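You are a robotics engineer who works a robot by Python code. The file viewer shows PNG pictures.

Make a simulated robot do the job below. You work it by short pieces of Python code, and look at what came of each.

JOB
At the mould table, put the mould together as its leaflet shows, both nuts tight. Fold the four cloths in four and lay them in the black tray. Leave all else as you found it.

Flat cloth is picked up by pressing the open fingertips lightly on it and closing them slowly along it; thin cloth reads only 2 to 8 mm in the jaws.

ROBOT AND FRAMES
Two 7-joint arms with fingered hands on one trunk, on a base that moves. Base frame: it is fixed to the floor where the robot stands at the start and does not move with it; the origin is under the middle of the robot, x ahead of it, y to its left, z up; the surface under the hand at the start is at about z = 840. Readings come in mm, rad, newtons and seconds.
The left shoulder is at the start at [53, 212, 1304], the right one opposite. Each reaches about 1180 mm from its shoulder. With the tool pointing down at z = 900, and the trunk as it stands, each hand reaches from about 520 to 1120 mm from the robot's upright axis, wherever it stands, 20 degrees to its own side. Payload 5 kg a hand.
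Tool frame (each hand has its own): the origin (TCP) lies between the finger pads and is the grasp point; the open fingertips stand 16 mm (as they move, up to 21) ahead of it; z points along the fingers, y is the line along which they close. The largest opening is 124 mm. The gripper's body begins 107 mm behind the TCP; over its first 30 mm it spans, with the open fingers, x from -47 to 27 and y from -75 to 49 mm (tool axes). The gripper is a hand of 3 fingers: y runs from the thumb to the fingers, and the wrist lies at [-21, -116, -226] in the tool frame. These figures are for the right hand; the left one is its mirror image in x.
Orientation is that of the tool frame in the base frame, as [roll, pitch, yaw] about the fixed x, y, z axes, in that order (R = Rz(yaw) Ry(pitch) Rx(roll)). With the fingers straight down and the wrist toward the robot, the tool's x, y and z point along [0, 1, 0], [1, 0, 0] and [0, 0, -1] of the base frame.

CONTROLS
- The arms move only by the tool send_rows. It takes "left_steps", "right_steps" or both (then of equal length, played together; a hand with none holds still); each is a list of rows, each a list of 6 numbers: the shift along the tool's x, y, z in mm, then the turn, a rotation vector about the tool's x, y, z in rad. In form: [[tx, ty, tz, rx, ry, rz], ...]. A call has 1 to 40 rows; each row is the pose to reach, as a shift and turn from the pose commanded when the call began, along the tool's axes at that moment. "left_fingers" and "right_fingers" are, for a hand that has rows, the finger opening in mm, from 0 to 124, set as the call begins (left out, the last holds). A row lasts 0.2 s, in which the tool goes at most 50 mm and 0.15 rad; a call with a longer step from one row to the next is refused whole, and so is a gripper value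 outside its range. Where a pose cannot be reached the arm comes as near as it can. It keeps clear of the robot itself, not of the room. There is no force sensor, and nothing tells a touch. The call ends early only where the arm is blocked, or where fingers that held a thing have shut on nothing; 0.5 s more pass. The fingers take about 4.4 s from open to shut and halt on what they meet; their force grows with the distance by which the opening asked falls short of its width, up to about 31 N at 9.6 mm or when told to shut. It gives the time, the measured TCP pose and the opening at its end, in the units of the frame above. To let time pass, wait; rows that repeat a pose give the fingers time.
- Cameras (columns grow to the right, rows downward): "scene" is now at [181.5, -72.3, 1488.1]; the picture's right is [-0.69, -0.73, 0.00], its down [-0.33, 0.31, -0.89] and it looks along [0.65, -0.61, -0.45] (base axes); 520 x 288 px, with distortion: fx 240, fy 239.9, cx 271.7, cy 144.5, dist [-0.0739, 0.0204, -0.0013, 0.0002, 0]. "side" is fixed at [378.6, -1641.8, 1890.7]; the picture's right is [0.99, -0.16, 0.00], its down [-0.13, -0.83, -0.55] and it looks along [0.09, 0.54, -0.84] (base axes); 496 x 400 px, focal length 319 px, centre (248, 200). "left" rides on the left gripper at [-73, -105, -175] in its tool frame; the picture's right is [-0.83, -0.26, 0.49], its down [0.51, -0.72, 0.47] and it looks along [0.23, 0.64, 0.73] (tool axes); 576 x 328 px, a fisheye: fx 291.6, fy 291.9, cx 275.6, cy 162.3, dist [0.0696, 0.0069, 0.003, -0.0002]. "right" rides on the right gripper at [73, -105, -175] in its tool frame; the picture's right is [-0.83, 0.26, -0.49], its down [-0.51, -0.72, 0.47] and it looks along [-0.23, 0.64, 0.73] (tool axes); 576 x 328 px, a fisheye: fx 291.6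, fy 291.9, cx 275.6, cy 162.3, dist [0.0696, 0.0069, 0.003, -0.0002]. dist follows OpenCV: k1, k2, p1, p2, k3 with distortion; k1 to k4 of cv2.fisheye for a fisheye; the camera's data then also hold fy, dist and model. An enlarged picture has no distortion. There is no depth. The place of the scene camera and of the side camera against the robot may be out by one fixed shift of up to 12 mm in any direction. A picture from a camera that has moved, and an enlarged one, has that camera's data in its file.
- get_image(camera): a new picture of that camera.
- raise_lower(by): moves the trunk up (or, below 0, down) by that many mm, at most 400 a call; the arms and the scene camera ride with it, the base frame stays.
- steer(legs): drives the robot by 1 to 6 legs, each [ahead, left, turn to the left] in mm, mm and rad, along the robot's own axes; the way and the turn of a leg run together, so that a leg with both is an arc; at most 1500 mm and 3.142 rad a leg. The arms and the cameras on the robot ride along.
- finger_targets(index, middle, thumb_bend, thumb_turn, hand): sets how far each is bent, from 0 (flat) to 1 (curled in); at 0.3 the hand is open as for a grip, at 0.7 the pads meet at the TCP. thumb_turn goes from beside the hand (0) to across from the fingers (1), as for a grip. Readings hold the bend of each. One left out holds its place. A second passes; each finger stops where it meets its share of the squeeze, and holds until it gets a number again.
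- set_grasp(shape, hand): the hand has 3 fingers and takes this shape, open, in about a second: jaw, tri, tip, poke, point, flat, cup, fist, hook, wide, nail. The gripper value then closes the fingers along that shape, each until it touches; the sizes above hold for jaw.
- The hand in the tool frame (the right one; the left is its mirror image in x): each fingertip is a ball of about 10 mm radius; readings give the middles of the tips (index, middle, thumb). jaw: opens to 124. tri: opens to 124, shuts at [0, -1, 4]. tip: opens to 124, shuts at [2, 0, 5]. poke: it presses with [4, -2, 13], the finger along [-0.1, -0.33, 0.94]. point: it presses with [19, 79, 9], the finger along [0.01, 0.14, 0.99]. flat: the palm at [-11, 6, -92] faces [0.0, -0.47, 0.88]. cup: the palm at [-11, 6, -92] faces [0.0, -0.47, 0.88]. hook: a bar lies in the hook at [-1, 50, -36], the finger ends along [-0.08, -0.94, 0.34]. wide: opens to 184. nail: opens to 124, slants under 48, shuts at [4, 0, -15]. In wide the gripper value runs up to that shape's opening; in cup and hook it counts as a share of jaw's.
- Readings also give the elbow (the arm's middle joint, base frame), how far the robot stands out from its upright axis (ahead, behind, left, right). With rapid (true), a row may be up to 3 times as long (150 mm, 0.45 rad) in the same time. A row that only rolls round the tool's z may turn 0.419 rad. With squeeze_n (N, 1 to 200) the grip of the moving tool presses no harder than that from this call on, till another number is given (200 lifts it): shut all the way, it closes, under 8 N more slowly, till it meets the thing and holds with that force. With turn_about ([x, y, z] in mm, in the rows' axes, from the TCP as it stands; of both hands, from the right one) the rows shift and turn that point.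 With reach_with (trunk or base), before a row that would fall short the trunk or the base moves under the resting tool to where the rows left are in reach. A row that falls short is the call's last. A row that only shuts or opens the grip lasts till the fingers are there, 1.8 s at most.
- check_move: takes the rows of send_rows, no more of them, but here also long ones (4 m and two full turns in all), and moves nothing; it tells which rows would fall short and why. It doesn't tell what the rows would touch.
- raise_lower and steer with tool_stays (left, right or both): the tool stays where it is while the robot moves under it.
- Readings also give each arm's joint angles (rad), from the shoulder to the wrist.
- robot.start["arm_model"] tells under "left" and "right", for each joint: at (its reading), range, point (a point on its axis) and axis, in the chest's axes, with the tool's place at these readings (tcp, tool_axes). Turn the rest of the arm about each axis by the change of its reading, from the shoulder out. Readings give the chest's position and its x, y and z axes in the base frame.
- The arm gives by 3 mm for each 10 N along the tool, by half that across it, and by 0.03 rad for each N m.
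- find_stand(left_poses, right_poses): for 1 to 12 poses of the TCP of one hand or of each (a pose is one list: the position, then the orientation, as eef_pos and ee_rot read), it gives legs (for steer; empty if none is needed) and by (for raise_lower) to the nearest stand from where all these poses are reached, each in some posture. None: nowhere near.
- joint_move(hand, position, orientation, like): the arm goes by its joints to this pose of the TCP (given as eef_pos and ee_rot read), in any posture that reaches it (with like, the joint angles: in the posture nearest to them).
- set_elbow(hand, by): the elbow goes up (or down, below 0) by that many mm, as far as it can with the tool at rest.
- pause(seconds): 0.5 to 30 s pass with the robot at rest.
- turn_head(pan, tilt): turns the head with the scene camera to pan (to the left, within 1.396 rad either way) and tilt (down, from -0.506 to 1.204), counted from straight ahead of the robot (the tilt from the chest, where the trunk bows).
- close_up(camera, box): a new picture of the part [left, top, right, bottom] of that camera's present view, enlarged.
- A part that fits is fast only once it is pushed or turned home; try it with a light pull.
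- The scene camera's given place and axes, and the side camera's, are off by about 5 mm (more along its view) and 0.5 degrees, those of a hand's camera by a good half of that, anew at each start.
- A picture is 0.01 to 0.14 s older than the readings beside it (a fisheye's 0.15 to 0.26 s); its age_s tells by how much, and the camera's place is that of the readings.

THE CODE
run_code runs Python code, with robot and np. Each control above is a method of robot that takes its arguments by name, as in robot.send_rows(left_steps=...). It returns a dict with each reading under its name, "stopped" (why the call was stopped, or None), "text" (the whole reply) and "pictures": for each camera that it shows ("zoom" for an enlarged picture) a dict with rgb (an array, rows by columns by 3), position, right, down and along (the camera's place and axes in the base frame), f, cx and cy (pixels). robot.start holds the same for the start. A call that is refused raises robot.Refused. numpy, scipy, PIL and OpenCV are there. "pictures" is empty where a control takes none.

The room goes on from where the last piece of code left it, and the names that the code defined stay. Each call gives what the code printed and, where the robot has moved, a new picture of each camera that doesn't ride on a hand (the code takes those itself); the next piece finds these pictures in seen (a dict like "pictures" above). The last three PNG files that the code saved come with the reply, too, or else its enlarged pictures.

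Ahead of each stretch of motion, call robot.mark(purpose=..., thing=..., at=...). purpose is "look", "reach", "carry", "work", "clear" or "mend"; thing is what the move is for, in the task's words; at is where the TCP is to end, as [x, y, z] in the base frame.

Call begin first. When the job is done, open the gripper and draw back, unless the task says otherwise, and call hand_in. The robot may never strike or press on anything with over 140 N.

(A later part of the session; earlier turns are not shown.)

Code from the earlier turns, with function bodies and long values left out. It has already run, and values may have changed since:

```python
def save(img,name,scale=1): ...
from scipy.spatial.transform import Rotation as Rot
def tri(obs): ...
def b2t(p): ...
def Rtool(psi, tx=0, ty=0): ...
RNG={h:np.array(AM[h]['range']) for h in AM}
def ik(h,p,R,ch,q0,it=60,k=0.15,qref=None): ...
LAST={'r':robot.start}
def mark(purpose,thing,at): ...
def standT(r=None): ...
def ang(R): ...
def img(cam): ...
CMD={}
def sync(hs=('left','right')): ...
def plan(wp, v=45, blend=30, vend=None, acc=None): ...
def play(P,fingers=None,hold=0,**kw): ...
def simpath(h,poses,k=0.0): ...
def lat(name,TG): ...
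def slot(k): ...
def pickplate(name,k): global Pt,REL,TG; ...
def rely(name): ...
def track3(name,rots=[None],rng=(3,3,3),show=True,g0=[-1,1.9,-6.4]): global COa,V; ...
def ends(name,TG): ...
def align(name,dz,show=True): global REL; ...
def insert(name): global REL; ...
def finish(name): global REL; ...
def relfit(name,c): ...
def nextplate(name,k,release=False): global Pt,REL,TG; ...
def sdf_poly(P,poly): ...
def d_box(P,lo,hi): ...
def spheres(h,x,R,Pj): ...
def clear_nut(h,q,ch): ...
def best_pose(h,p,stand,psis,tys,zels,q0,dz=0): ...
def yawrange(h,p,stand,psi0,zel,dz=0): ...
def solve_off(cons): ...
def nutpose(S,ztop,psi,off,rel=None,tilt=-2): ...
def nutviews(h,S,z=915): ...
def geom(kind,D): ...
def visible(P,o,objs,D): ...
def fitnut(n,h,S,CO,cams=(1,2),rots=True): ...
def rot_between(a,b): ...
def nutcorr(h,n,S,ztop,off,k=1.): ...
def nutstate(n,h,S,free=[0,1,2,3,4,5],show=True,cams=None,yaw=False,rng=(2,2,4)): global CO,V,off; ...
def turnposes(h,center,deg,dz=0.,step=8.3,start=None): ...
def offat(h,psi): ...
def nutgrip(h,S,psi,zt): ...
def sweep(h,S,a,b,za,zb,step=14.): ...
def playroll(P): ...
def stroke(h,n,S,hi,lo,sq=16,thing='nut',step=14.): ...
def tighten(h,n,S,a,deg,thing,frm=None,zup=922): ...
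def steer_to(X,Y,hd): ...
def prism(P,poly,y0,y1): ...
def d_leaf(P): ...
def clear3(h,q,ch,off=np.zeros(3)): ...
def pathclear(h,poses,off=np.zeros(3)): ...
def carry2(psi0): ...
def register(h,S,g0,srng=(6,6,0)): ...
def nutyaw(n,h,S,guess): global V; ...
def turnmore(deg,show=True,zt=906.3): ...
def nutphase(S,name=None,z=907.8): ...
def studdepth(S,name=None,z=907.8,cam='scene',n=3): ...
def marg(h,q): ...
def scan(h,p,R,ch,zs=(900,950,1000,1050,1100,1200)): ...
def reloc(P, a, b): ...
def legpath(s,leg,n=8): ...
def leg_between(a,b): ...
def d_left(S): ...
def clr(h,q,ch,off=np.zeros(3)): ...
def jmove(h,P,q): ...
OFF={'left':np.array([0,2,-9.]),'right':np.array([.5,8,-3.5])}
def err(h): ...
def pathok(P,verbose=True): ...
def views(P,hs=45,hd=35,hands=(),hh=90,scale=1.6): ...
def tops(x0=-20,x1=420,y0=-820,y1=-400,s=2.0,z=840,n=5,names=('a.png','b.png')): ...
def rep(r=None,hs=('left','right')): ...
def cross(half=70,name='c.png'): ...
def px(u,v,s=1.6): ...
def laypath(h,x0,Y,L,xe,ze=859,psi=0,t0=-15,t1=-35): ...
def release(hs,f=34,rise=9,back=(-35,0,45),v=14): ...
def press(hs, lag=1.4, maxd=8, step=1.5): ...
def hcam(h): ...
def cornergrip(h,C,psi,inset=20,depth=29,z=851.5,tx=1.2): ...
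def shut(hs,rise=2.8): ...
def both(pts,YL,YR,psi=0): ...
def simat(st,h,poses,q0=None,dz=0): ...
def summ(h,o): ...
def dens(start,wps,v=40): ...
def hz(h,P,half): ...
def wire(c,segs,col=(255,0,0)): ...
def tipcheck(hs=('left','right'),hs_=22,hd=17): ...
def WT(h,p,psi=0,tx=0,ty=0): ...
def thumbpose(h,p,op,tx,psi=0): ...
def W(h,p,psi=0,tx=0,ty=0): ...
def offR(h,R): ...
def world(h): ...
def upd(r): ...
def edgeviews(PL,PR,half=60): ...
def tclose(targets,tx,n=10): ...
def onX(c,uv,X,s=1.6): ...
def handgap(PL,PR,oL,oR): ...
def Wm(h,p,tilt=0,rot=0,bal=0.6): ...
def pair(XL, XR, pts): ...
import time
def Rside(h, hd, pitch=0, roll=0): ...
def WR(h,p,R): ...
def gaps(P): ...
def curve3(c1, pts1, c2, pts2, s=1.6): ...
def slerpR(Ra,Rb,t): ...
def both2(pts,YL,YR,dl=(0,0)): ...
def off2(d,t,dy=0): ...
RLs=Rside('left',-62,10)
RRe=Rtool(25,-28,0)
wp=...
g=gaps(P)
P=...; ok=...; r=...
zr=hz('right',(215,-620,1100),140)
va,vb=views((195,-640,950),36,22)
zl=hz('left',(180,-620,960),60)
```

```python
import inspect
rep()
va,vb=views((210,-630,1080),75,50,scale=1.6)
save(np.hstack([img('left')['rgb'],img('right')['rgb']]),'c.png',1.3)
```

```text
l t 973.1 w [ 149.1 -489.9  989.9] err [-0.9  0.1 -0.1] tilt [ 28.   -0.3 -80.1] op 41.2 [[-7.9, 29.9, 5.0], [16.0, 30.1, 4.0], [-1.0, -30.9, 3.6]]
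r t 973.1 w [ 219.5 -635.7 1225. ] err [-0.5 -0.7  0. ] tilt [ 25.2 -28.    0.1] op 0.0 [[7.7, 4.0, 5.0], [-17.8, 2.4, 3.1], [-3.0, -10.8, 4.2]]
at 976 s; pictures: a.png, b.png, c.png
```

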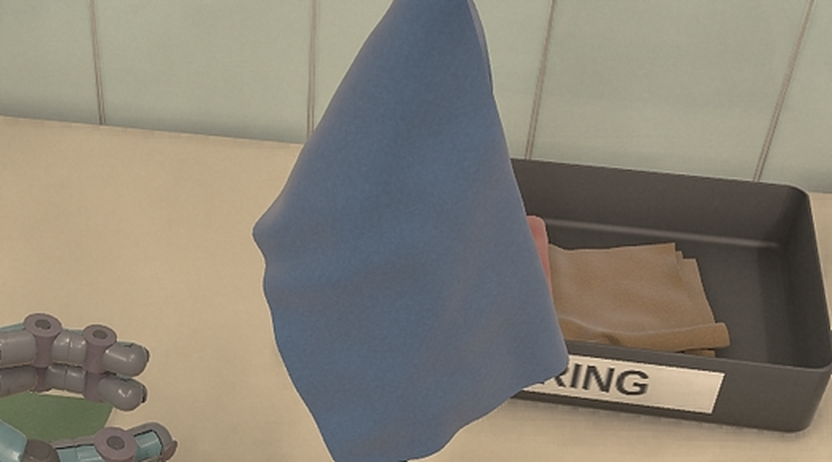

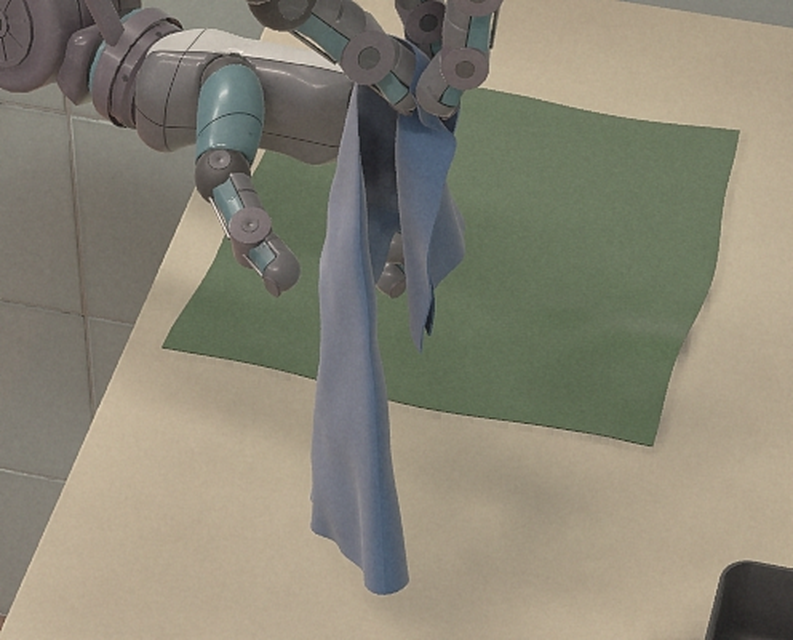

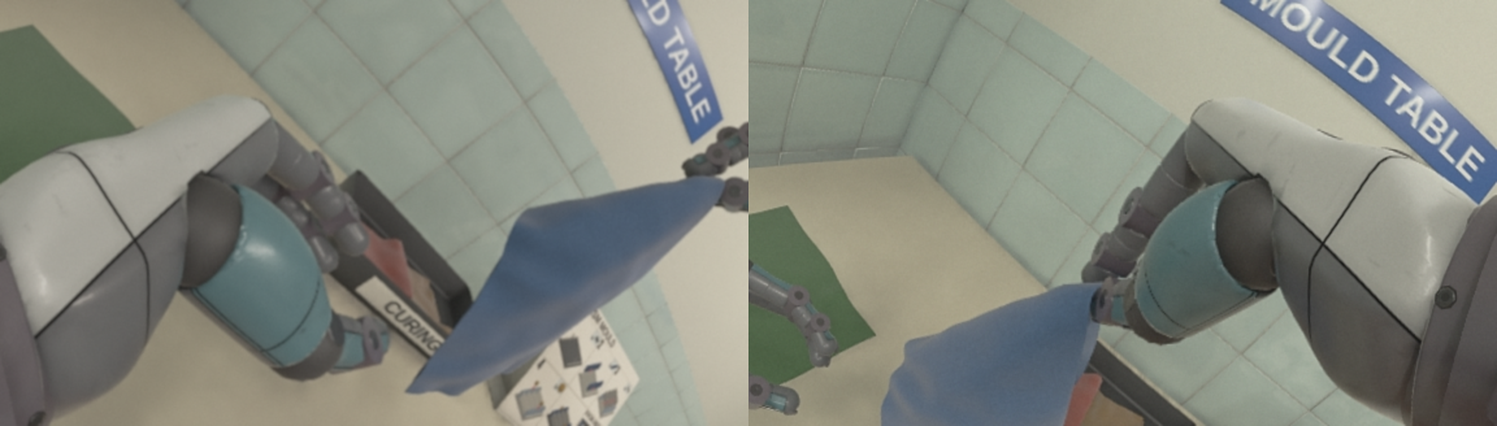

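```python
va,vb=views((185,-640,965),40,22,scale=1.6)
vl=hz('left',(180,-620,950),60); save(vl['rgb'],'c.png',1.6)
```

```text
at 976 s; pictures: a.png, b.png, c.png
```

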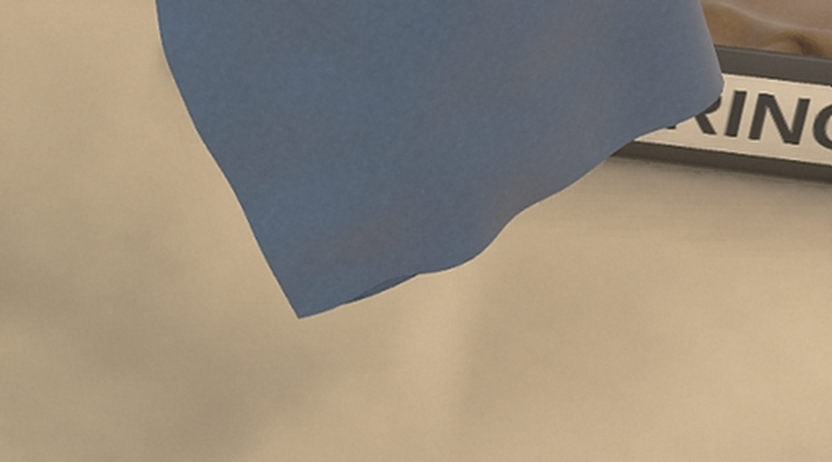

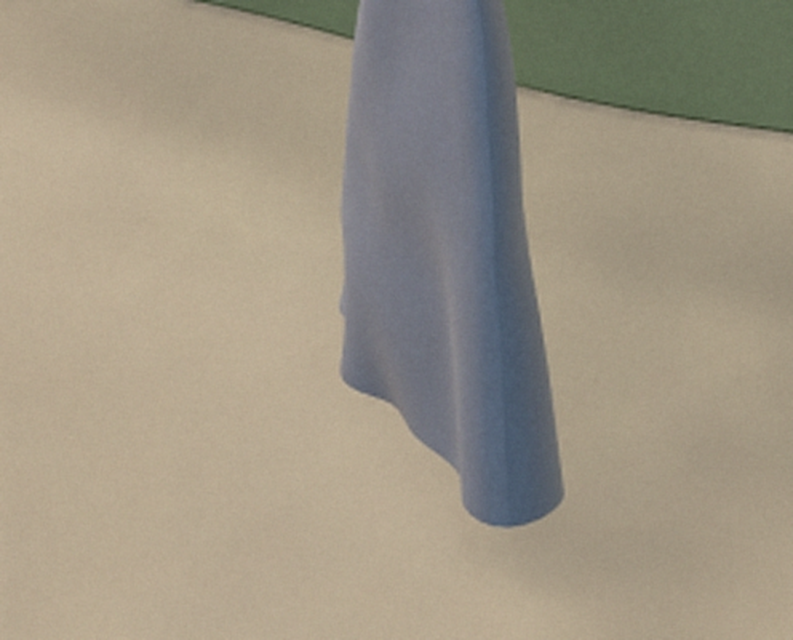

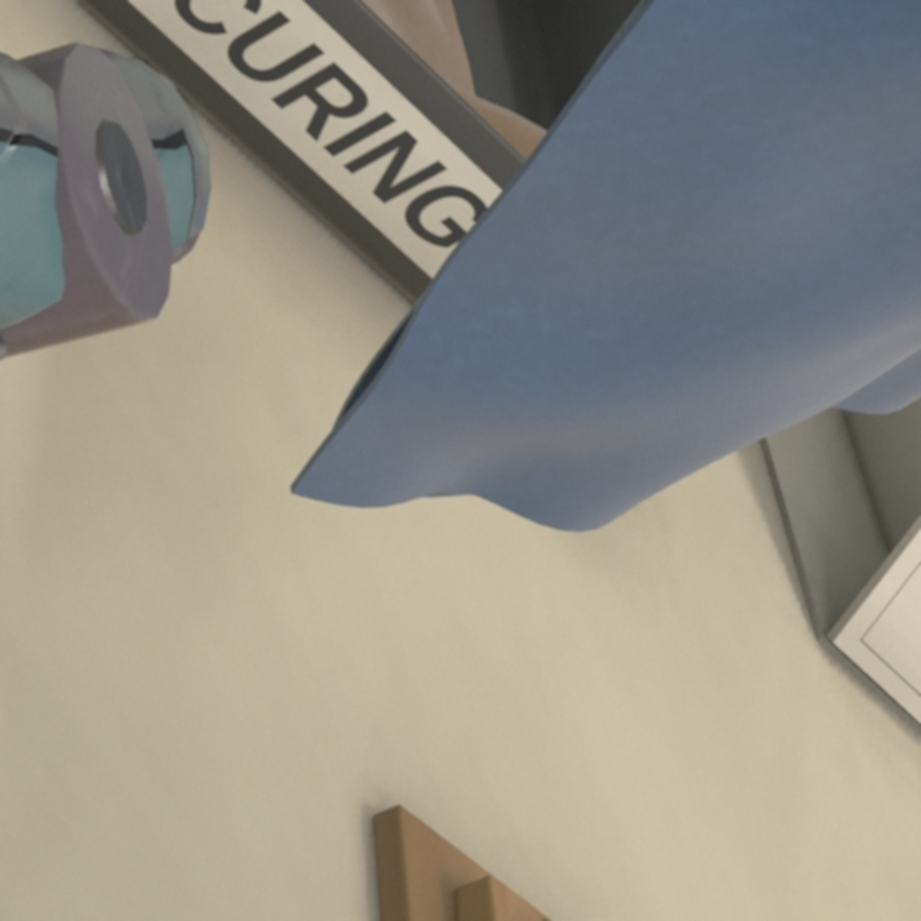

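```python
va,vb=views((235,-620,1160),40,22,scale=1.6)
print(vb['position'].round(),va['position'].round())
print(LAST['r']['left_joint angles'],LAST['r']['right_joint angles'])
```

```text
[  403. -1559.  1888.] [-368. -664. 1457.]
[0.524, 0.478, -0.269, 1.955, 0.829, -0.524, 1.19] [1.541, 0.731, -0.923, 2.049, 0.62, -1.253, 0.838]
at 976 s; pictures: a.png, b.png
```

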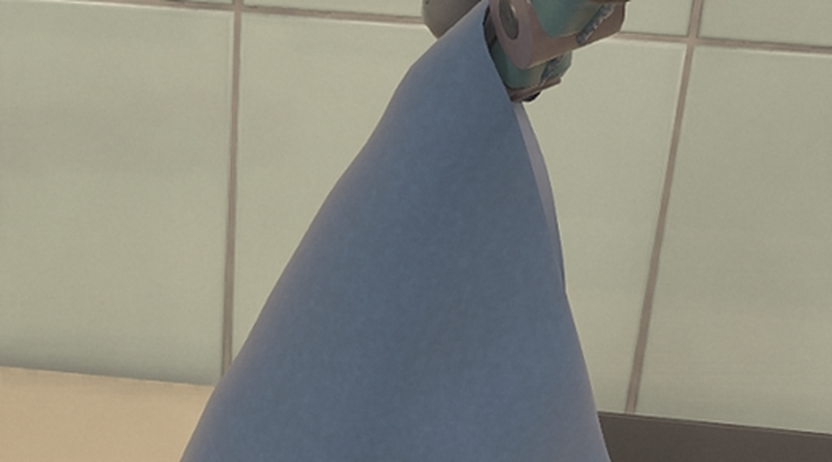

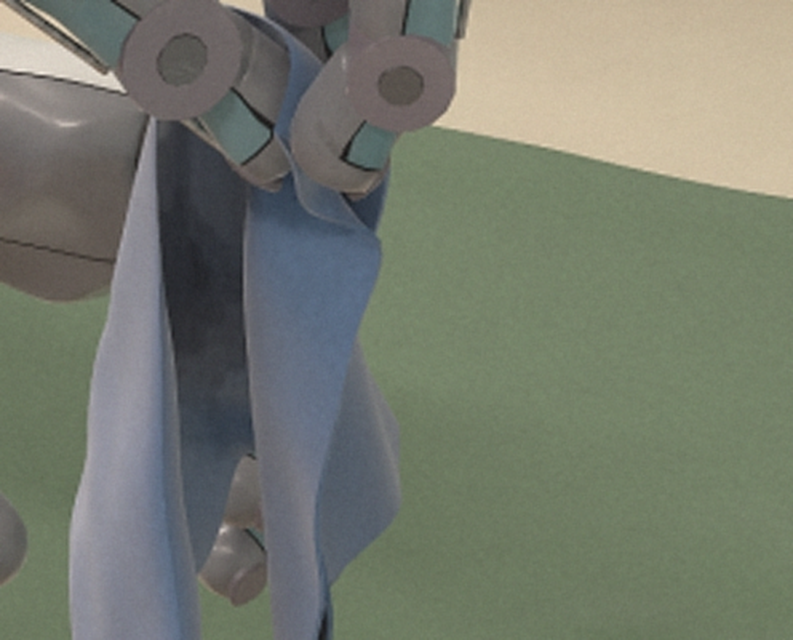

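```python
print(RNG['left'].round(2).tolist()); print(RNG['right'].round(2).tolist())
st=standT(); 
def rz(a): return Rot.from_euler('z',a,degrees=True)
for psi in (-50,-65,-80):
  for pos in [(200,-640,1215),(150,-560,1215),(200,-500,1215)]:
    for tx in (-28,-5):
        gR=W('right',pos,psi,tx); o=simpath('right',dens(CMD['right'],[gR]))
        Fp=np.array(pos)+rz(psi-25).apply([13,-82,-231]); hd=115+psi-25
        gL=WR('left',Fp+[0,0,20],Rside('left',hd,12)); oL=simpath('left',dens(CMD['left'],[gL]))
        mR=np.array([marg('right',q) for q,e,P in o]); mL=np.array([marg('left',q) for q,e,P in oL])
        print(psi,pos,tx,'R err',round(o[-1][1],1),'marg',mR[-1].min().round(2),'j',mR[-1].argmin()+1,'| L hd',hd,'err',round(oL[-1][1],1),'marg',mL[-1].min().round(2),'j',mL[-1].argmin()+1,'gap',handgap(None,None,[oL[-1]],[o[-1]]))
```

```text
[[-1.15, 2.97], [-0.4, 2.57], [-2.57, 2.57], [0.03, 2.51], [-2.86, 2.86], [-2.01, 2.01], [-3.0, 3.0]]
[[-1.15, 2.97], [-0.4, 2.57], [-2.57, 2.57], [0.03, 2.51], [-2.86, 2.86], [-2.01, 2.01], [-3.0, 3.0]]
-50 (200, -640, 1215) -28 R err 2.0 marg 0.01 j 6 | L hd 40 err 25.8 marg 0.01 j 2 gap 203
-50 (200, -640, 1215) -5 R err 2.1 marg 0.01 j 6 | L hd 40 err 25.8 marg 0.01 j 2 gap 222
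-50 (150, -560, 1215) -28 R err 0.7 marg 0.01 j 6 | L hd 40 err 1.6 marg 0.01 j 2 gap 204
-50 (150, -560, 1215) -5 R err 1.0 marg 0.01 j 6 | L hd 40 err 1.6 marg 0.01 j 2 gap 222
-50 (200, -500, 1215) -28 R err 2.6 marg 0.01 j 6 | L hd 40 err 1.0 marg 0.01 j 2 gap 204
-50 (200, -500, 1215) -5 R err 2.3 marg 0.01 j 6 | L hd 40 err 1.0 marg 0.01 j 2 gap 222
-65 (200, -640, 1215) -28 R err 0.8 marg 0.01 j 6 | L hd 25 err 2.8 marg 0.01 j 2 gap 205
-65 (200, -640, 1215) -5 R err 1.0 marg 0.01 j 6 | L hd 25 err 2.8 marg 0.01 j 2 gap 222
-65 (150, -560, 1215) -28 R err 0.6 marg 0.01 j 6 | L hd 25 err 0.7 marg 0.01 j 2 gap 204
-65 (150, -560, 1215) -5 R err 0.6 marg 0.01 j 6 | L hd 25 err 0.7 marg 0.01 j 2 gap 222
-65 (200, -500, 1215) -28 R err 2.2 marg 0.01 j 6 | L hd 25 err 0.4 marg 0.01 j 2 gap 204
-65 (200, -500, 1215) -5 R err 1.7 marg 0.01 j 6 | L hd 25 err 0.4 marg 0.01 j 2 gap 222
-80 (200, -640, 1215) -28 R err 1.1 marg 0.01 j 6 | L hd 10 err 0.9 marg 0.01 j 2 gap 204
-80 (200, -640, 1215) -5 R err 0.9 marg 0.01 j 6 | L hd 10 err 0.9 marg 0.01 j 2 gap 222
-80 (150, -560, 1215) -28 R err 1.5 marg 0.01 j 6 | L hd 10 err 0.2 marg 0.01 j 2 gap 204
-80 (150, -560, 1215) -5 R err 0.7 marg 0.01 j 6 | L hd 10 err 0.2 marg 0.01 j 2 gap 222
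-80 (200, -500, 1215) -28 R err 7.4 marg 0.01 j 6 | L hd 10 err 0.1 marg 0.01 j 2 gap 204
-80 (200, -500, 1215) -5 R err 2.5 marg 0.01 j 6 | L hd 10 err 0.1 marg 0.01 j 2 gap 222
at 976 s; pictures: none, as the robot has not moved
```

```python
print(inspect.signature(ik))
print(Rtool(-65,0,20)[:,2].round(2))
for psi in (-55,-70,-85):
  for pos in [(170,-600,1215),(170,-500,1215)]:
    for tx,ty in ((-10,0),(-10,20),(-10,35),(10,0),(10,20),(-28,30)):
        gR=W('right',pos,psi,tx,ty); o=simpath('right',dens(CMD['right'],[gR]))
        mR=np.array([marg('right',q) for q,e,P in o])
        print(psi,pos,tx,ty,'R err',round(o[-1][1],1),'marg',mR[-1].min().round(2),'j',mR[-1].argmin()+1,o[-1][0].round(2),o[-1][2][3].round())
for hd in (0,15,30):
  for Fp in [(90,-600,1005),(90,-500,1005),(90,-420,1005)]:
    for pitch in (12,30):
        gL=WR('left',Fp,Rside('left',hd,pitch)); oL=simpath('left',dens(CMD['left'],[gL])); mL=np.array([marg('left',q) for q,e,P in oL])
        print(hd,Fp,pitch,'err',round(oL[-1][1],1),'marg',mL[-1].min().round(2),'j',mL[-1].argmin()+1,oL[-1][0].round(2),oL[-1][2][3].round())
```

```text
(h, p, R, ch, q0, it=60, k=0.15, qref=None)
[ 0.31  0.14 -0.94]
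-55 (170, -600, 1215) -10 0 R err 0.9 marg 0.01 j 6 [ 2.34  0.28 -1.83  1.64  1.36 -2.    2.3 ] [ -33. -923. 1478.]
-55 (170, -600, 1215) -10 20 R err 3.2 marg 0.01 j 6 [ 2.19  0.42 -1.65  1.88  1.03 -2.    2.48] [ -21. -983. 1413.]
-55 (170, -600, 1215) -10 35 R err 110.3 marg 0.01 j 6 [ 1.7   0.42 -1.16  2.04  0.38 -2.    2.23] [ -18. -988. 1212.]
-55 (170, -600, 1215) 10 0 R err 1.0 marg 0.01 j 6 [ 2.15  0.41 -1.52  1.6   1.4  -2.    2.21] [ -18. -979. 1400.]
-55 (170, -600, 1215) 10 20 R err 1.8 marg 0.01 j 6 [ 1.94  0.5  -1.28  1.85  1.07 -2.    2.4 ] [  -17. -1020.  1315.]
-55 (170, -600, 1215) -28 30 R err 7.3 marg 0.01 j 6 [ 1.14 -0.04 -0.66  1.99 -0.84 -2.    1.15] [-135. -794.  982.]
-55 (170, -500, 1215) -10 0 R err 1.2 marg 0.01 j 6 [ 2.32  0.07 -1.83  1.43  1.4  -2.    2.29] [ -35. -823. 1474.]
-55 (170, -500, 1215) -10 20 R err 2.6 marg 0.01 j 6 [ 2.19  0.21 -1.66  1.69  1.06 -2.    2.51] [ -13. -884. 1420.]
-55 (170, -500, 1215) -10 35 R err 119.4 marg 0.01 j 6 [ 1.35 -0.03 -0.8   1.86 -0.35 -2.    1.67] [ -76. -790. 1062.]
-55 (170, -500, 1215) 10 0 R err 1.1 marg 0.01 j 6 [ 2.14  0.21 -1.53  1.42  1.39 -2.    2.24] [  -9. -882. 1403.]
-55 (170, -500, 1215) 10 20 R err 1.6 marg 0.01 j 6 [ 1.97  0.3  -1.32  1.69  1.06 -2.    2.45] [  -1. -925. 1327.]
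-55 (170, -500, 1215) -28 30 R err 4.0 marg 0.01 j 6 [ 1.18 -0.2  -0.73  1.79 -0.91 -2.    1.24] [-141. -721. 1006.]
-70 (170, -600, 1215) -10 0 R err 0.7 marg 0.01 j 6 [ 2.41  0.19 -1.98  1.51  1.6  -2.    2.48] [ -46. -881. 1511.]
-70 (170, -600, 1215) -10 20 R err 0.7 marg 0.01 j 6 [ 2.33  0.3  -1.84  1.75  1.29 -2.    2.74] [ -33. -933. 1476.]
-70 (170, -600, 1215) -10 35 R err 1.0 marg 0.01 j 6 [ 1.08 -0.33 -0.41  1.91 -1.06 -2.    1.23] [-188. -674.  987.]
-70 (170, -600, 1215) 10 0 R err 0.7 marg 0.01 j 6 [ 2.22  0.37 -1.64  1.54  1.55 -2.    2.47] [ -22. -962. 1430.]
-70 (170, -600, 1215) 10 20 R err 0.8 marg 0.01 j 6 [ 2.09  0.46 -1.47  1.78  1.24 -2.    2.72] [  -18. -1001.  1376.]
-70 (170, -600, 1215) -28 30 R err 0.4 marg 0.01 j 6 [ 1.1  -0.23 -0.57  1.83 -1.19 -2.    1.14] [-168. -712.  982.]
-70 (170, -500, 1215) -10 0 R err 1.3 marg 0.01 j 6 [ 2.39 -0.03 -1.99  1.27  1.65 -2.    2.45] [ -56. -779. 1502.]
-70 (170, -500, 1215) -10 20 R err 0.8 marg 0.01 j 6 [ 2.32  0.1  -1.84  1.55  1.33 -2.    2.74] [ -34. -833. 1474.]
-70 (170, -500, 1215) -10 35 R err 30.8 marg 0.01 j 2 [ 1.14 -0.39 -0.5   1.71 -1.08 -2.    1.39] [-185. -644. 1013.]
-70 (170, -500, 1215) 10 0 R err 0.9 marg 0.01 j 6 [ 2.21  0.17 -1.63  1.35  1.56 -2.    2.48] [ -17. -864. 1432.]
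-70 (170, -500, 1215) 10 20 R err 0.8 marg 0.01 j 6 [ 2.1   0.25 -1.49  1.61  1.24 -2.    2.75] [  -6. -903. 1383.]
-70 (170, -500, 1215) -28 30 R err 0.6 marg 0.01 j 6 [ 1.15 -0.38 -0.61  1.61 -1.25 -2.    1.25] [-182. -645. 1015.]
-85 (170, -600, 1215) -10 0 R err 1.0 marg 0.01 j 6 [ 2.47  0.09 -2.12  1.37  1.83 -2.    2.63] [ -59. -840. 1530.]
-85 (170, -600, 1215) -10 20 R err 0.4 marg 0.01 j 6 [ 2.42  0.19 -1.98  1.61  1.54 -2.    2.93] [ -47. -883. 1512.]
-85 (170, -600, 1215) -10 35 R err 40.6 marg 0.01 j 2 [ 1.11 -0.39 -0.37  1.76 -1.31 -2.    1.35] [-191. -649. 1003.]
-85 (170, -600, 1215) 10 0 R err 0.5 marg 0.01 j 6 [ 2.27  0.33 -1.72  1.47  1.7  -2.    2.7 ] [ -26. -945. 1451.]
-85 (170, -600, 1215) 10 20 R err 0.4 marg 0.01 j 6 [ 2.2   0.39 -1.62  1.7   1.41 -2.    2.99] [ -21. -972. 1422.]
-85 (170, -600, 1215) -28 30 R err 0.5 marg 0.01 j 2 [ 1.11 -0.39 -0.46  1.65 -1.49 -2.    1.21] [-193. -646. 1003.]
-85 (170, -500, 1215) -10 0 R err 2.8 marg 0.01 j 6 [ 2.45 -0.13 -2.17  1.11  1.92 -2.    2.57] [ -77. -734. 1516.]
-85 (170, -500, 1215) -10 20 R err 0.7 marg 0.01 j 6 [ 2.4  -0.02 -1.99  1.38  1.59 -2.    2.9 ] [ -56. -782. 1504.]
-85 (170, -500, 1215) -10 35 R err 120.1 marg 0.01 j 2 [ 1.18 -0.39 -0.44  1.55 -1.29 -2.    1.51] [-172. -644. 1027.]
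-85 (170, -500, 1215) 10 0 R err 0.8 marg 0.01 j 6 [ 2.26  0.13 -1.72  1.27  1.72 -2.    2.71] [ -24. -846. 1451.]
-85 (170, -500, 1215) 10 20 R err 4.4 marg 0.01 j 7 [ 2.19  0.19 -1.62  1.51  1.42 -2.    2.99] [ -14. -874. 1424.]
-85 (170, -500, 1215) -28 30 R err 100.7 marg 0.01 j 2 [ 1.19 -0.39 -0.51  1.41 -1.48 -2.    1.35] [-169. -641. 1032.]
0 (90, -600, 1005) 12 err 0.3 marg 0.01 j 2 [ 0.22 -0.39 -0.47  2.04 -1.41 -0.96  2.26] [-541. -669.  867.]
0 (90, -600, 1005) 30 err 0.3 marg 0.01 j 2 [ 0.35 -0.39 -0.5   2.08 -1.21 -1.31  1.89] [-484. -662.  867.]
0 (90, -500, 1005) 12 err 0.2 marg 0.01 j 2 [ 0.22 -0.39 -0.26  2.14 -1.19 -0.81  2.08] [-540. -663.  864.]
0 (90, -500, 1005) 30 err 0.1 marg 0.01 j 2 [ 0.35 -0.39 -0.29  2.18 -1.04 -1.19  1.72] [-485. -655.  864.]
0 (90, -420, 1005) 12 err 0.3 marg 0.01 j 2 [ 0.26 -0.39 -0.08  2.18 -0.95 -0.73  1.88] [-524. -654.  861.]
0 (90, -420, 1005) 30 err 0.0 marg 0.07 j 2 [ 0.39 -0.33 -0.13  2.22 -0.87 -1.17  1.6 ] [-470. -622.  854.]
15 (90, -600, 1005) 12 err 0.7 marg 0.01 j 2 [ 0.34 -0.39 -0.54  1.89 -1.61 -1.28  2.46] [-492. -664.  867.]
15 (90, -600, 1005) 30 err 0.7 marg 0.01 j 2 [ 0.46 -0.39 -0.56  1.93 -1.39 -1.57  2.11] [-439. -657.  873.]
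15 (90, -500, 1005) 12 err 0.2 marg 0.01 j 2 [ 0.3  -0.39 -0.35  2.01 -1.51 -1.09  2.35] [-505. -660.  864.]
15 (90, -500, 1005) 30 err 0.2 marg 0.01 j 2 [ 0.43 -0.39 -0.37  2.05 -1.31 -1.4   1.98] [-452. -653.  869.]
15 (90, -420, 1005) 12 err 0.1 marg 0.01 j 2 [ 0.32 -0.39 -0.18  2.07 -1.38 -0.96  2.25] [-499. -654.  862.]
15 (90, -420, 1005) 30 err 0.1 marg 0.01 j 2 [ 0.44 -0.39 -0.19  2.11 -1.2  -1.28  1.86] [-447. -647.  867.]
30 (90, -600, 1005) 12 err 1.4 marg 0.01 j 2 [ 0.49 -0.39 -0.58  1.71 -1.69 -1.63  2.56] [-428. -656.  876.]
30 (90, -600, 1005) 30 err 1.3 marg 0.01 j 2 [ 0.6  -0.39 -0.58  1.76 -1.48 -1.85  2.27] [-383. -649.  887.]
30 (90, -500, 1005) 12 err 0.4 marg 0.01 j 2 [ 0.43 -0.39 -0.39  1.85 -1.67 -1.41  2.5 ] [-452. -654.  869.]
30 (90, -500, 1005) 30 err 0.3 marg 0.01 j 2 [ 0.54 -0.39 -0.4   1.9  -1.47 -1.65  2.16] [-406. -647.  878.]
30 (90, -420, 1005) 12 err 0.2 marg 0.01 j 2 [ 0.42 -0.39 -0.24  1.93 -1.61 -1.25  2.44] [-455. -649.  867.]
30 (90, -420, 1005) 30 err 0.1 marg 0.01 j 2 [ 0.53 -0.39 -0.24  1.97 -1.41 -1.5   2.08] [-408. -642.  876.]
at 976 s; pictures: none, as the robot has not moved
```

```python
def thp(h,p,op,tx,ty,psi=0):
    R=Rtool(psi,tx,ty); return W(h,np.array(p,float)-R@[0,-(op/2+11),3.5],psi,tx,ty)
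TY={'left':-20,'right':20}
wR=[W('right',(90,-600,1215),5,-24),W('right',(-45,-560,1165),-10,-18),W('right',(-68,-550,1070),-15,-15),W('right',(-60,-550,992),-15,-15)]
wL=[WR('left',(60,-410,975),Rside('left',-45,12,-30)),W('left',(-70,-380,935),0,-70,-25),W('left',(-130,-380,880),0,-76,-20),W('left',(-140,-385,850),0,-76,-20)]
print([np.round(Rot.from_matrix(a[1].T@b[1]).magnitude()*57.3) for a,b in zip([CMD['left']]+wL[:-1],wL)])
P=plan({'right':wR,'left':wL},v=36,blend=50)
print(pathok(P)); print(gaps(P))
o=simpath('left',P['left']); print(np.array([q for q,e,Pj in o]).round(2))
o=simpath('right',P['right']); print(np.array([q for q,e,Pj in o])[::2].round(2))
```

```text
[np.float64(37.0), np.float64(108.0), np.float64(8.0), np.float64(0.0)]
right 30 rows {'leaf': 467, 'back': 478, 'left': 500, 'table': 274} err 17.6 marg 0.01 elb [  -0. -878. 1342.] q [ 2.05  0.2  -1.97  2.29  0.87 -1.96  2.5 ]
left 30 rows {'leaf': 620, 'back': 548, 'left': 277, 'table': 95} err 0.0 marg 0.23 elb [-788. -339.  913.] q [-0.24  0.35  0.08  1.97 -0.21  0.73  0.69]
False
[258, 258, 258, 258, 257, 249, 242, 236, 232, 231, 233, 237, 242, 250, 258, 254, 246, 237, 229, 221, 213, 205, 197, 189, 180, 173, 173, 179, 177, 173]
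[[ 0.5   0.45 -0.24  1.98  0.79 -0.57  1.24]
 [ 0.46  0.41 -0.18  2.03  0.72 -0.65  1.32]
 [ 0.41  0.37 -0.12  2.08  0.64 -0.74  1.42]
 [ 0.37  0.33 -0.07  2.13  0.58 -0.84  1.51]
 [ 0.35  0.3  -0.02  2.18  0.53 -0.93  1.6 ]
 [ 0.32  0.28  0.01  2.22  0.49 -1.01  1.66]
 [ 0.3   0.27  0.03  2.25  0.46 -1.04  1.69]
 [ 0.27  0.28  0.03  2.27  0.43 -1.01  1.66]
 [ 0.23  0.3   0.02  2.28  0.4  -0.92  1.6 ]
 [ 0.19  0.32  0.02  2.28  0.37 -0.83  1.54]
 [ 0.16  0.34  0.01  2.28  0.34 -0.74  1.49]
 [ 0.12  0.37  0.    2.28  0.31 -0.65  1.43]
 [ 0.09  0.39 -0.    2.28  0.28 -0.55  1.38]
 [ 0.06  0.42 -0.01  2.27  0.25 -0.46  1.33]
 [ 0.04  0.44 -0.01  2.26  0.21 -0.36  1.28]
 [ 0.01  0.46 -0.01  2.25  0.18 -0.27  1.24]
 [-0.01  0.48 -0.01  2.23  0.14 -0.18  1.19]
 [-0.03  0.49 -0.01  2.22  0.09 -0.09  1.15]
 [-0.05  0.51 -0.01  2.2   0.05 -0.    1.11]
 [-0.07  0.52 -0.    2.18  0.01  0.08  1.07]
 [-0.08  0.53  0.01  2.17 -0.03  0.16  1.02]
 [-0.1   0.54  0.01  2.15 -0.08  0.24  0.98]
 [-0.11  0.54  0.02  2.13 -0.12  0.32  0.93]
 [-0.13  0.53  0.04  2.11 -0.15  0.4   0.88]
 [-0.16  0.49  0.06  2.09 -0.18  0.48  0.83]
 [-0.2   0.44  0.08  2.06 -0.2   0.57  0.77]
 [-0.22  0.39  0.09  2.03 -0.21  0.64  0.73]
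 [-0.24  0.36  0.09  2.   -0.21  0.69  0.7 ]
 [-0.24  0.35  0.09  1.98 -0.21  0.72  0.69]
 [-0.24  0.35  0.08  1.97 -0.21  0.73  0.69]]
[[ 1.54  0.72 -0.93  2.07  0.59 -1.3   0.87]
 [ 1.55  0.67 -0.95  2.16  0.51 -1.49  1.  ]
 [ 1.57  0.6  -0.99  2.23  0.45 -1.72  1.12]
 [ 1.59  0.53 -1.03  2.28  0.41 -1.91  1.22]
 [ 1.6   0.49 -1.05  2.3   0.4  -2.    1.26]
 [ 1.68  0.5  -1.14  2.31  0.46 -2.    1.39]
 [ 1.81  0.51 -1.29  2.33  0.57 -2.    1.57]
 [ 1.94  0.5  -1.42  2.34  0.68 -2.    1.73]
 [ 2.04  0.47 -1.52  2.35  0.77 -2.    1.86]
 [ 2.11  0.44 -1.59  2.35  0.85 -2.    1.98]
 [ 2.17  0.39 -1.64  2.36  0.92 -2.    2.09]
 [ 2.22  0.35 -1.68  2.36  0.99 -2.    2.18]
 [ 2.22  0.29 -1.75  2.36  1.03 -2.    2.31]
 [ 2.14  0.23 -1.85  2.33  0.99 -2.    2.44]
 [ 2.06  0.2  -1.95  2.3   0.9  -1.97  2.49]]
at 976 s; pictures: scene, side
```

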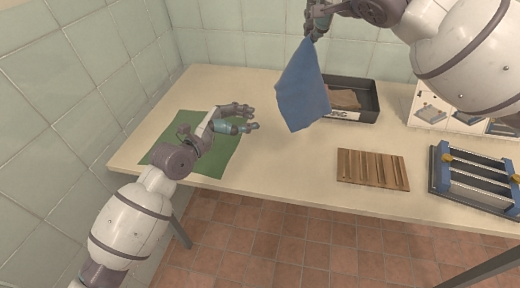

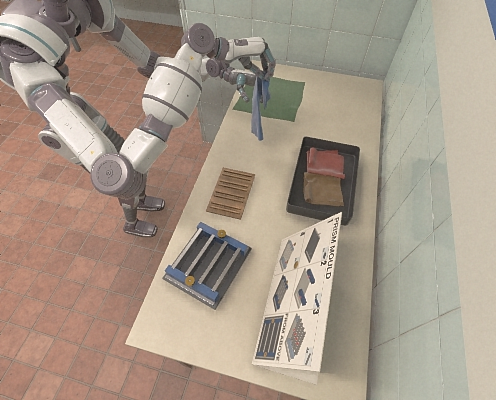

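```python
print(b2t([0,0,0]).round(), standT())
for st in [standT(),(-700,-660,5),(-740,-640,0)]:
  for tx,psi in ((-28,-15),(-35,-10),(-28,0)):
    w=[W('right',(90,-600,1215),10,-28),W('right',(-45,-560,1165),psi+5,tx),W('right',(-68,-550,1070),psi,tx),W('right',(-60,-550,992),psi,tx),W('right',(30,-580,985),psi,tx),W('right',(110,-630,950),psi,-20),W('right',(195,-690,890),psi,-10)]
    print(np.round(st),tx,psi); summ('right',simat(st,'right',dens(CMD['right'],w)))
```

```text
[-613. -209.    0.] (np.float64(-561.3196346939511), np.float64(-689.1173178110164), np.float64(8.704731090493935))
[-561. -689.    9.] -28 -15
  right err 79.4 marg 0.01 joint 6 row 5 / 22 {'leaf': 343, 'back': 480, 'left': 492, 'table': 58} elb [ -15. -986. 1409.] q [ 2.23  0.4  -2.45  1.9   0.74 -1.17  2.3 ]
[-561. -689.    9.] -35 -10
  right err 142.2 marg 0.01 joint 3 row 20 / 22 {'leaf': 345, 'back': 479, 'left': 504, 'table': 58} elb [ -19. -966. 1438.] q [ 2.29  0.35 -2.56  1.92  0.69 -1.06  2.35]
[-561. -689.    9.] -28 0
  right err 65.5 marg 0.01 joint 6 row 5 / 22 {'leaf': 350, 'back': 477, 'left': 535, 'table': 58} elb [  -28. -1050.  1382.] q [ 2.18  0.54 -2.38  1.94  0.54 -1.05  2.08]
[-700 -660    5] -28 -15
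  right err 80.9 marg 0.01 joint 6 row 7 / 22 {'leaf': 343, 'back': 480, 'left': 484, 'table': 58} elb [ -198. -1043.  1178.] q [ 1.63  0.54 -1.57  1.5   0.49 -1.28  1.53]
[-700 -660    5] -35 -10
  right err 26.9 marg 0.01 joint 6 row 8 / 22 {'leaf': 345, 'back': 479, 'left': 503, 'table': 58} elb [ -241. -1034.  1071.] q [ 1.33  0.5  -1.11  1.52  0.29 -1.32  1.19]
[-700 -660    5] -28 0
  right err 0.0 marg 0.12 joint 6 row 9 / 22 {'leaf': 350, 'back': 477, 'left': 535, 'table': 58} elb [ -237. -1064.  1103.] q [ 1.4   0.57 -1.23  1.53  0.42 -1.15  1.12]
[-740 -640    0] -28 -15
  right err 9.4 marg 0.01 joint 6 row 8 / 22 {'leaf': 343, 'back': 480, 'left': 492, 'table': 58} elb [-274. -990. 1095.] q [ 1.43  0.36 -1.2   1.31  0.32 -1.27  1.22]
[-740 -640    0] -35 -10
  right err 0.0 marg 0.09 joint 6 row 10 / 22 {'leaf': 345, 'back': 479, 'left': 504, 'table': 58} elb [ -277. -1003.  1099.] q [ 1.44  0.39 -1.21  1.33  0.36 -1.2   1.15]
[-740 -640    0] -28 0
  right err 0.0 marg 0.26 joint 6 row 9 / 22 {'leaf': 350, 'back': 477, 'left': 535, 'table': 58} elb [ -281. -1023.  1106.] q [ 1.45  0.44 -1.23  1.34  0.45 -1.06  1.  ]
at 976 s; pictures: none, as the robot has not moved
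```

```python
ST2=(-790,-480,-8)
def ride(h,st):
    x,y,h0=standT(); Rz=rz(st[2]-h0).as_matrix(); p,R=CMD[h]
    return (Rz@(p-[x,y,0])+[st[0],st[1],0],Rz@R)
print({h:(ride(h,ST2)[0].round(),ang(ride(h,ST2)[1]).round()) for h in CMD})
w=[W('right',(-62,-585,1150),-5,-28),W('right',(-66,-552,1050),-15,-28),W('right',(-60,-550,992),-15,-28),W('right',(30,-580,985),-15,-26),W('right',(110,-630,950),-15,-18),W('right',(195,-690,890),-15,-5)]
summ('right',simat(ST2,'right',dens(ride('right',ST2),w)))
wL=[WR('left',(-110,-400,975),Rside('left',-50,12,-30)),W('left',(-130,-380,900),0,-76,-20)]
o=simat(ST2,'left',dens(ride('left',ST2),wL)); summ('left',o); print(np.array([q for q,e,Pj,c in o]).round(2)[::2])
q0=o[-1][0]
w2=[thp('left',(-60,-535,785),56,-76,-20),thp('left',(-25,-535,833),-6,-76,-20),W('left',(40,-535,990),0,-35,-20),W('left',(150,-535,1100),0,-18,-20),W('left',(220,-535,1190),0,-12,-20)]
o=simat(ST2,'left',dens(wL[-1],w2),q0); summ('left',o); print(np.array([q for q,e,Pj,c in o]).round(2)[::2])
print(LAST['r']['text'][:1500])
```

```text
{'left': (array([ -52., -496.,  998.]), array([ 11.,   0., -80.])), 'right': (array([ -29., -660., 1227.]), array([  8., -28.,   0.]))}
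  right err 0.0 marg 0.32 joint 6 row 5 / 17 {'leaf': 339, 'back': 476, 'left': 493, 'table': 62} elb [-350. -856. 1120.] q [ 1.5   0.28 -1.13  0.98  0.51 -1.06  0.87]
  left err 0.0 marg 0.22 joint 4 row 7 / 25 {'leaf': 704, 'back': 731, 'left': 187, 'table': 124} elb [-798. -313.  835.] q [ 0.1  -0.11  0.18  1.94 -0.87  0.48  0.99]
[[ 0.49  0.45 -0.23  1.99  0.77 -0.57  1.24]
 [ 0.39  0.3  -0.11  2.09  0.56 -0.73  1.42]
 [ 0.33  0.16 -0.02  2.19  0.36 -0.92  1.58]
 [ 0.3   0.04  0.03  2.28  0.2  -1.1   1.72]
 [ 0.26  0.04  0.01  2.29  0.06 -1.03  1.69]
 [ 0.21  0.07 -0.03  2.27 -0.06 -0.86  1.61]
 [ 0.16  0.09 -0.06  2.24 -0.2  -0.69  1.54]
 [ 0.13  0.1  -0.07  2.2  -0.35 -0.5   1.48]
 [ 0.1   0.08 -0.05  2.15 -0.51 -0.31  1.42]
 [ 0.08  0.03 -0.01  2.1  -0.66 -0.1   1.34]
 [ 0.08 -0.04  0.06  2.04 -0.78  0.13  1.24]
 [ 0.09 -0.1   0.14  1.97 -0.85  0.36  1.09]
 [ 0.1  -0.11  0.18  1.94 -0.87  0.48  0.99]]
  left err 0.0 marg 0.06 joint 2 row 5 / 20 {'leaf': 569, 'back': 453, 'left': 142, 'table': 70} elb [-252. -221. 1154.] q [ 1.54  0.3  -0.61  1.25  0.56 -1.26  0.72]
[[ 0.12 -0.14  0.17  1.91 -0.87  0.49  0.97]
 [ 0.19 -0.23  0.16  1.78 -0.88  0.54  0.85]
 [ 0.29 -0.33  0.17  1.61 -0.88  0.61  0.71]
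 [ 0.36 -0.29  0.1   1.62 -0.94  0.42  0.81]
 [ 0.49  0.2  -0.39  1.8  -0.89 -0.33  1.26]
 [ 0.74  0.42 -0.61  1.89 -0.36 -0.74  1.12]
 [ 0.95  0.46 -0.64  1.87  0.02 -0.99  1.01]
 [ 1.16  0.43 -0.64  1.71  0.28 -1.12  0.92]
 [ 1.35  0.37 -0.62  1.51  0.46 -1.22  0.82]
 [ 1.5   0.31 -0.61  1.3   0.55 -1.26  0.74]]
time: 973.1
left_eef_pos: [580.6, -568.7, 997.6]
left_ee_rot: [3.111, 1.398, 1.609]
left_opening: 41.2
left_shape: jaw
left_bend: [0.57, 0.57, 0.56, 1.0]
left_fingertips: [[-7.9, 29.9, 5.0], [16.0, 30.1, 4.0], [-1.0, -30.9, 3.6]]
left_joint angles: [0.524, 0.478, -0.269, 1.955, 0.829, -0.524, 1.19]
left_elbow: [115.0, -90.9, 884.9]
right_eef_pos: [582.3, -735.7, 1227.3]
right_ee_rot: [2.653, -0.001, 1.59]
right_opening: 0.0
right_shape: jaw
right_bend: [0.7, 0.71, 0.7, 1.0]
right_fingertips: [[7.7, 4.0, 5.0], [-17.8, 2.4, 3.1], [-3.0, -10.8, 4.2]]
right_joint angles: [1.541, 0.731, -0.923, 2.049, 0.62, -1.253, 0.838]
right_elbow: [107.0, -1058.1, 1179.0]
left joints allow a turn about the tool's z of: [6.283, -2.269]
trunk travel left (down, up): [-491.0, 72.0]
robot x, y, heading: [-148.5, -459.1, -0.268]
stands out: [820.0, 260.0, 510.0, 600.0]
chest position: [-115.3, -465.8, 1310.2]
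chest axes: [[0.9003, -0.2511, -0.3555], [0.2686, 0.9633, -0.0001], [0.3424, -0.0954, 0.9347]]
head pan, tilt: [0.051, 0.819]
at 976 s; pictures: none, as the robot has not moved
```

```python
ST2=(-790,-545,-6)
w=[W('right',(-62,-600,1150),-5,-28),W('right',(-66,-552,1050),-15,-28),W('right',(-60,-550,992),-15,-28),W('right',(30,-580,985),-15,-26),W('right',(110,-630,950),-15,-18),W('right',(195,-690,890),-15,-5)]
summ('right',simat(ST2,'right',dens(ride('right',ST2),w)))
mark('mend','blue cloth',ride('right',ST2)[0])
r=upd(robot.steer(legs=[steer_to(*ST2)])); sync(); print(r['stopped'],standT()); rep()
```

```text
right err 0.0 marg 0.24 joint 6 row 6 / 17 {'leaf': 339, 'back': 476, 'left': 494, 'table': 62} elb [-333. -890. 1117.] q [ 1.49  0.24 -1.14  1.    0.47 -1.11  0.95]
None (np.float64(-789.1296040639288), np.float64(-548.0366392768889), np.float64(-6.593242039499046))
l t 978.3 w [ -52.8 -539.8  989.7] err [0. 0. 0.] tilt [ 13.    0.1 -80. ] op 41.2 [[-7.9, 29.9, 5.0], [16.0, 30.1, 4.0], [-1.0, -30.9, 3.6]]
r t 978.3 w [ -24.5 -698.5 1224.7] err [0. 0. 0.] tilt [ 10.2 -27.9   0.1] op 0.0 [[7.7, 4.0, 5.0], [-17.8, 2.4, 3.1], [-3.0, -10.8, 4.2]]
at 979 s; pictures: scene, side
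```

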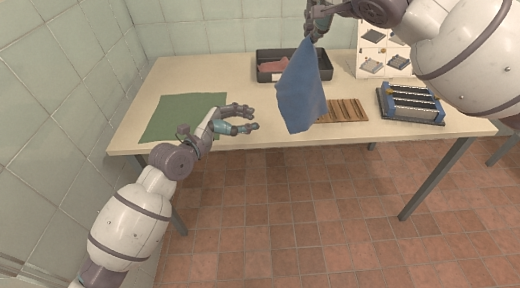

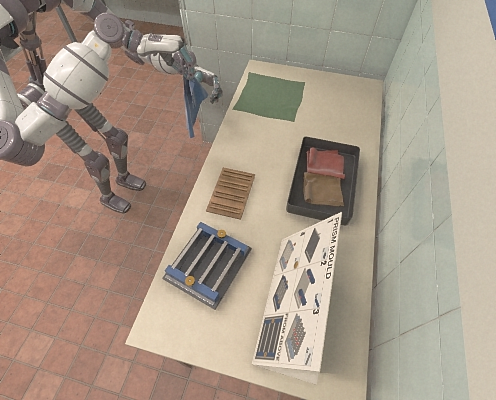

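```python
wR=[W('right',(-55,-660,1190),2,-28),W('right',(-66,-560,1070),-13,-28),W('right',(-60,-550,995),-15,-28)]
wL=[WR('left',(-100,-420,975),Rside('left',-55,12,-25)),W('left',(-140,-385,910),0,-76,-25),W('left',(-145,-385,880),0,-76,-20)]
P=plan({'right':wR,'left':wL},v=40,blend=50)
ok=pathok(P); print(ok,min(gaps(P)))
if ok:
    mark('mend','blue cloth',(-60,-550,995))
    r=play(P,{'left':56},hold=2); rep()
    va,vb=views((-30,-560,860),70,42,scale=1.6)
```

```text
right 25 rows {'leaf': 621, 'back': 717, 'left': 492, 'table': 399} err 0.0 marg 0.26 elb [-394. -939. 1049.] q [ 1.33  0.35 -1.28  1.96 -0.09 -1.71  1.36]
left 25 rows {'leaf': 672, 'back': 733, 'left': 241, 'table': 124} err 0.0 marg 0.28 elb [-813. -290.  836.] q [ 0.07  0.07  0.14  1.9  -0.52  0.47  0.79]
True 139
l t 987.7 w [-145.4 -385.   880.6] err [-0.4  0.   0.6] tilt [-19.4 -77.   -1.1] op 53.9 [[-8.8, 37.2, 4.5], [16.1, 37.5, 4.4], [0.3, -38.5, 3.3]]
r t 987.7 w [ -60.6 -549.8  995.5] err [-0.6  0.2  0.5] tilt [-14.7 -27.9   0. ] op 0.0 [[7.7, 4.0, 5.0], [-17.8, 2.4, 3.1], [-3.0, -10.8, 4.2]]
at 989 s; pictures: scene, side, a.png, b.png
```

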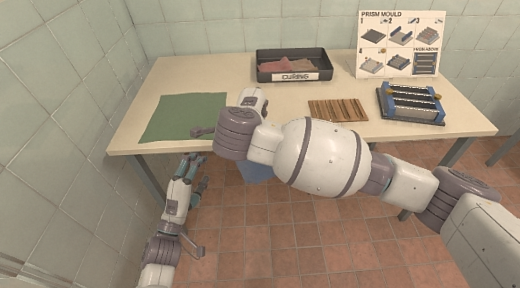

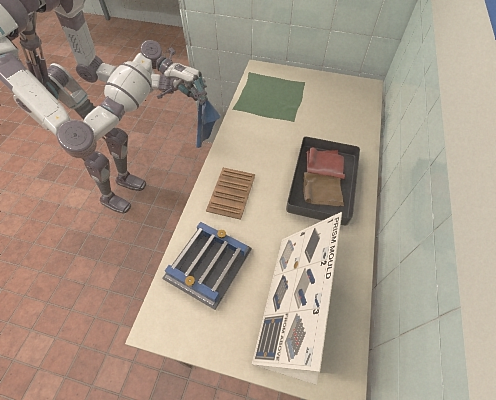

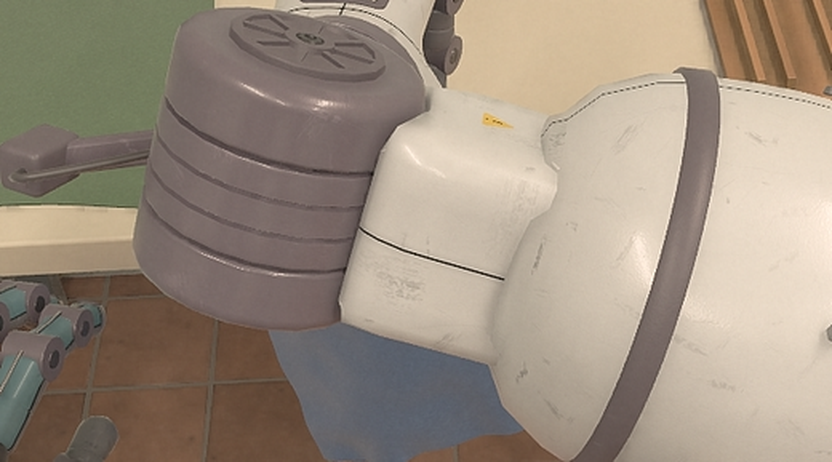

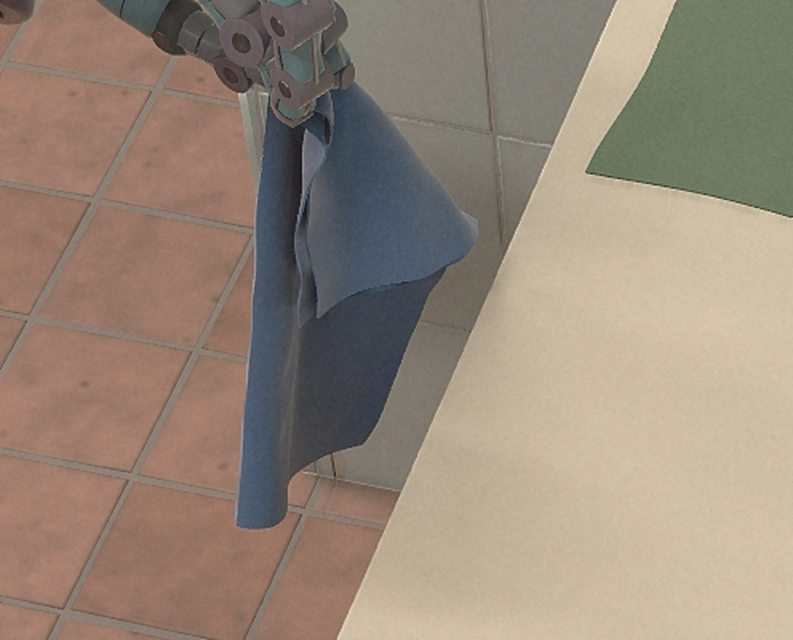

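```python
wR=[W('right',(15,-580,1002),-15,-27),W('right',(95,-628,970),-15,-20),W('right',(145,-672,920),-15,-12)]
P=plan({'right':wR},v=28,blend=50)
ok=pathok(P); print(ok,min(gaps(P)))
if ok:
    mark('mend','blue cloth',(145,-672,920))
    r=play(P,hold=1); rep(hs=['right'])
    va,vb=views((30,-590,830),60,42,scale=1.6)
    vl=hz('left',(-10,-560,810),110); save(vl['rgb'],'c.png',1.3)
```

```text
right 11 rows {'leaf': 391, 'back': 532, 'left': 496, 'table': 86} err 0.0 marg 0.32 elb [-364. -932. 1095.] q [ 1.44  0.33 -1.15  1.3   0.31 -1.22  1.1 ]
True 135
r t 993.1 w [ 144.4 -671.9  920.9] err [-0.6  0.1  0.9] tilt [-15.1 -12.    0. ] op 0.0 [[7.7, 4.0, 5.0], [-17.8, 2.4, 3.1], [-3.0, -10.8, 4.2]]
at 994 s; pictures: scene, side, a.png, b.png, c.png
```

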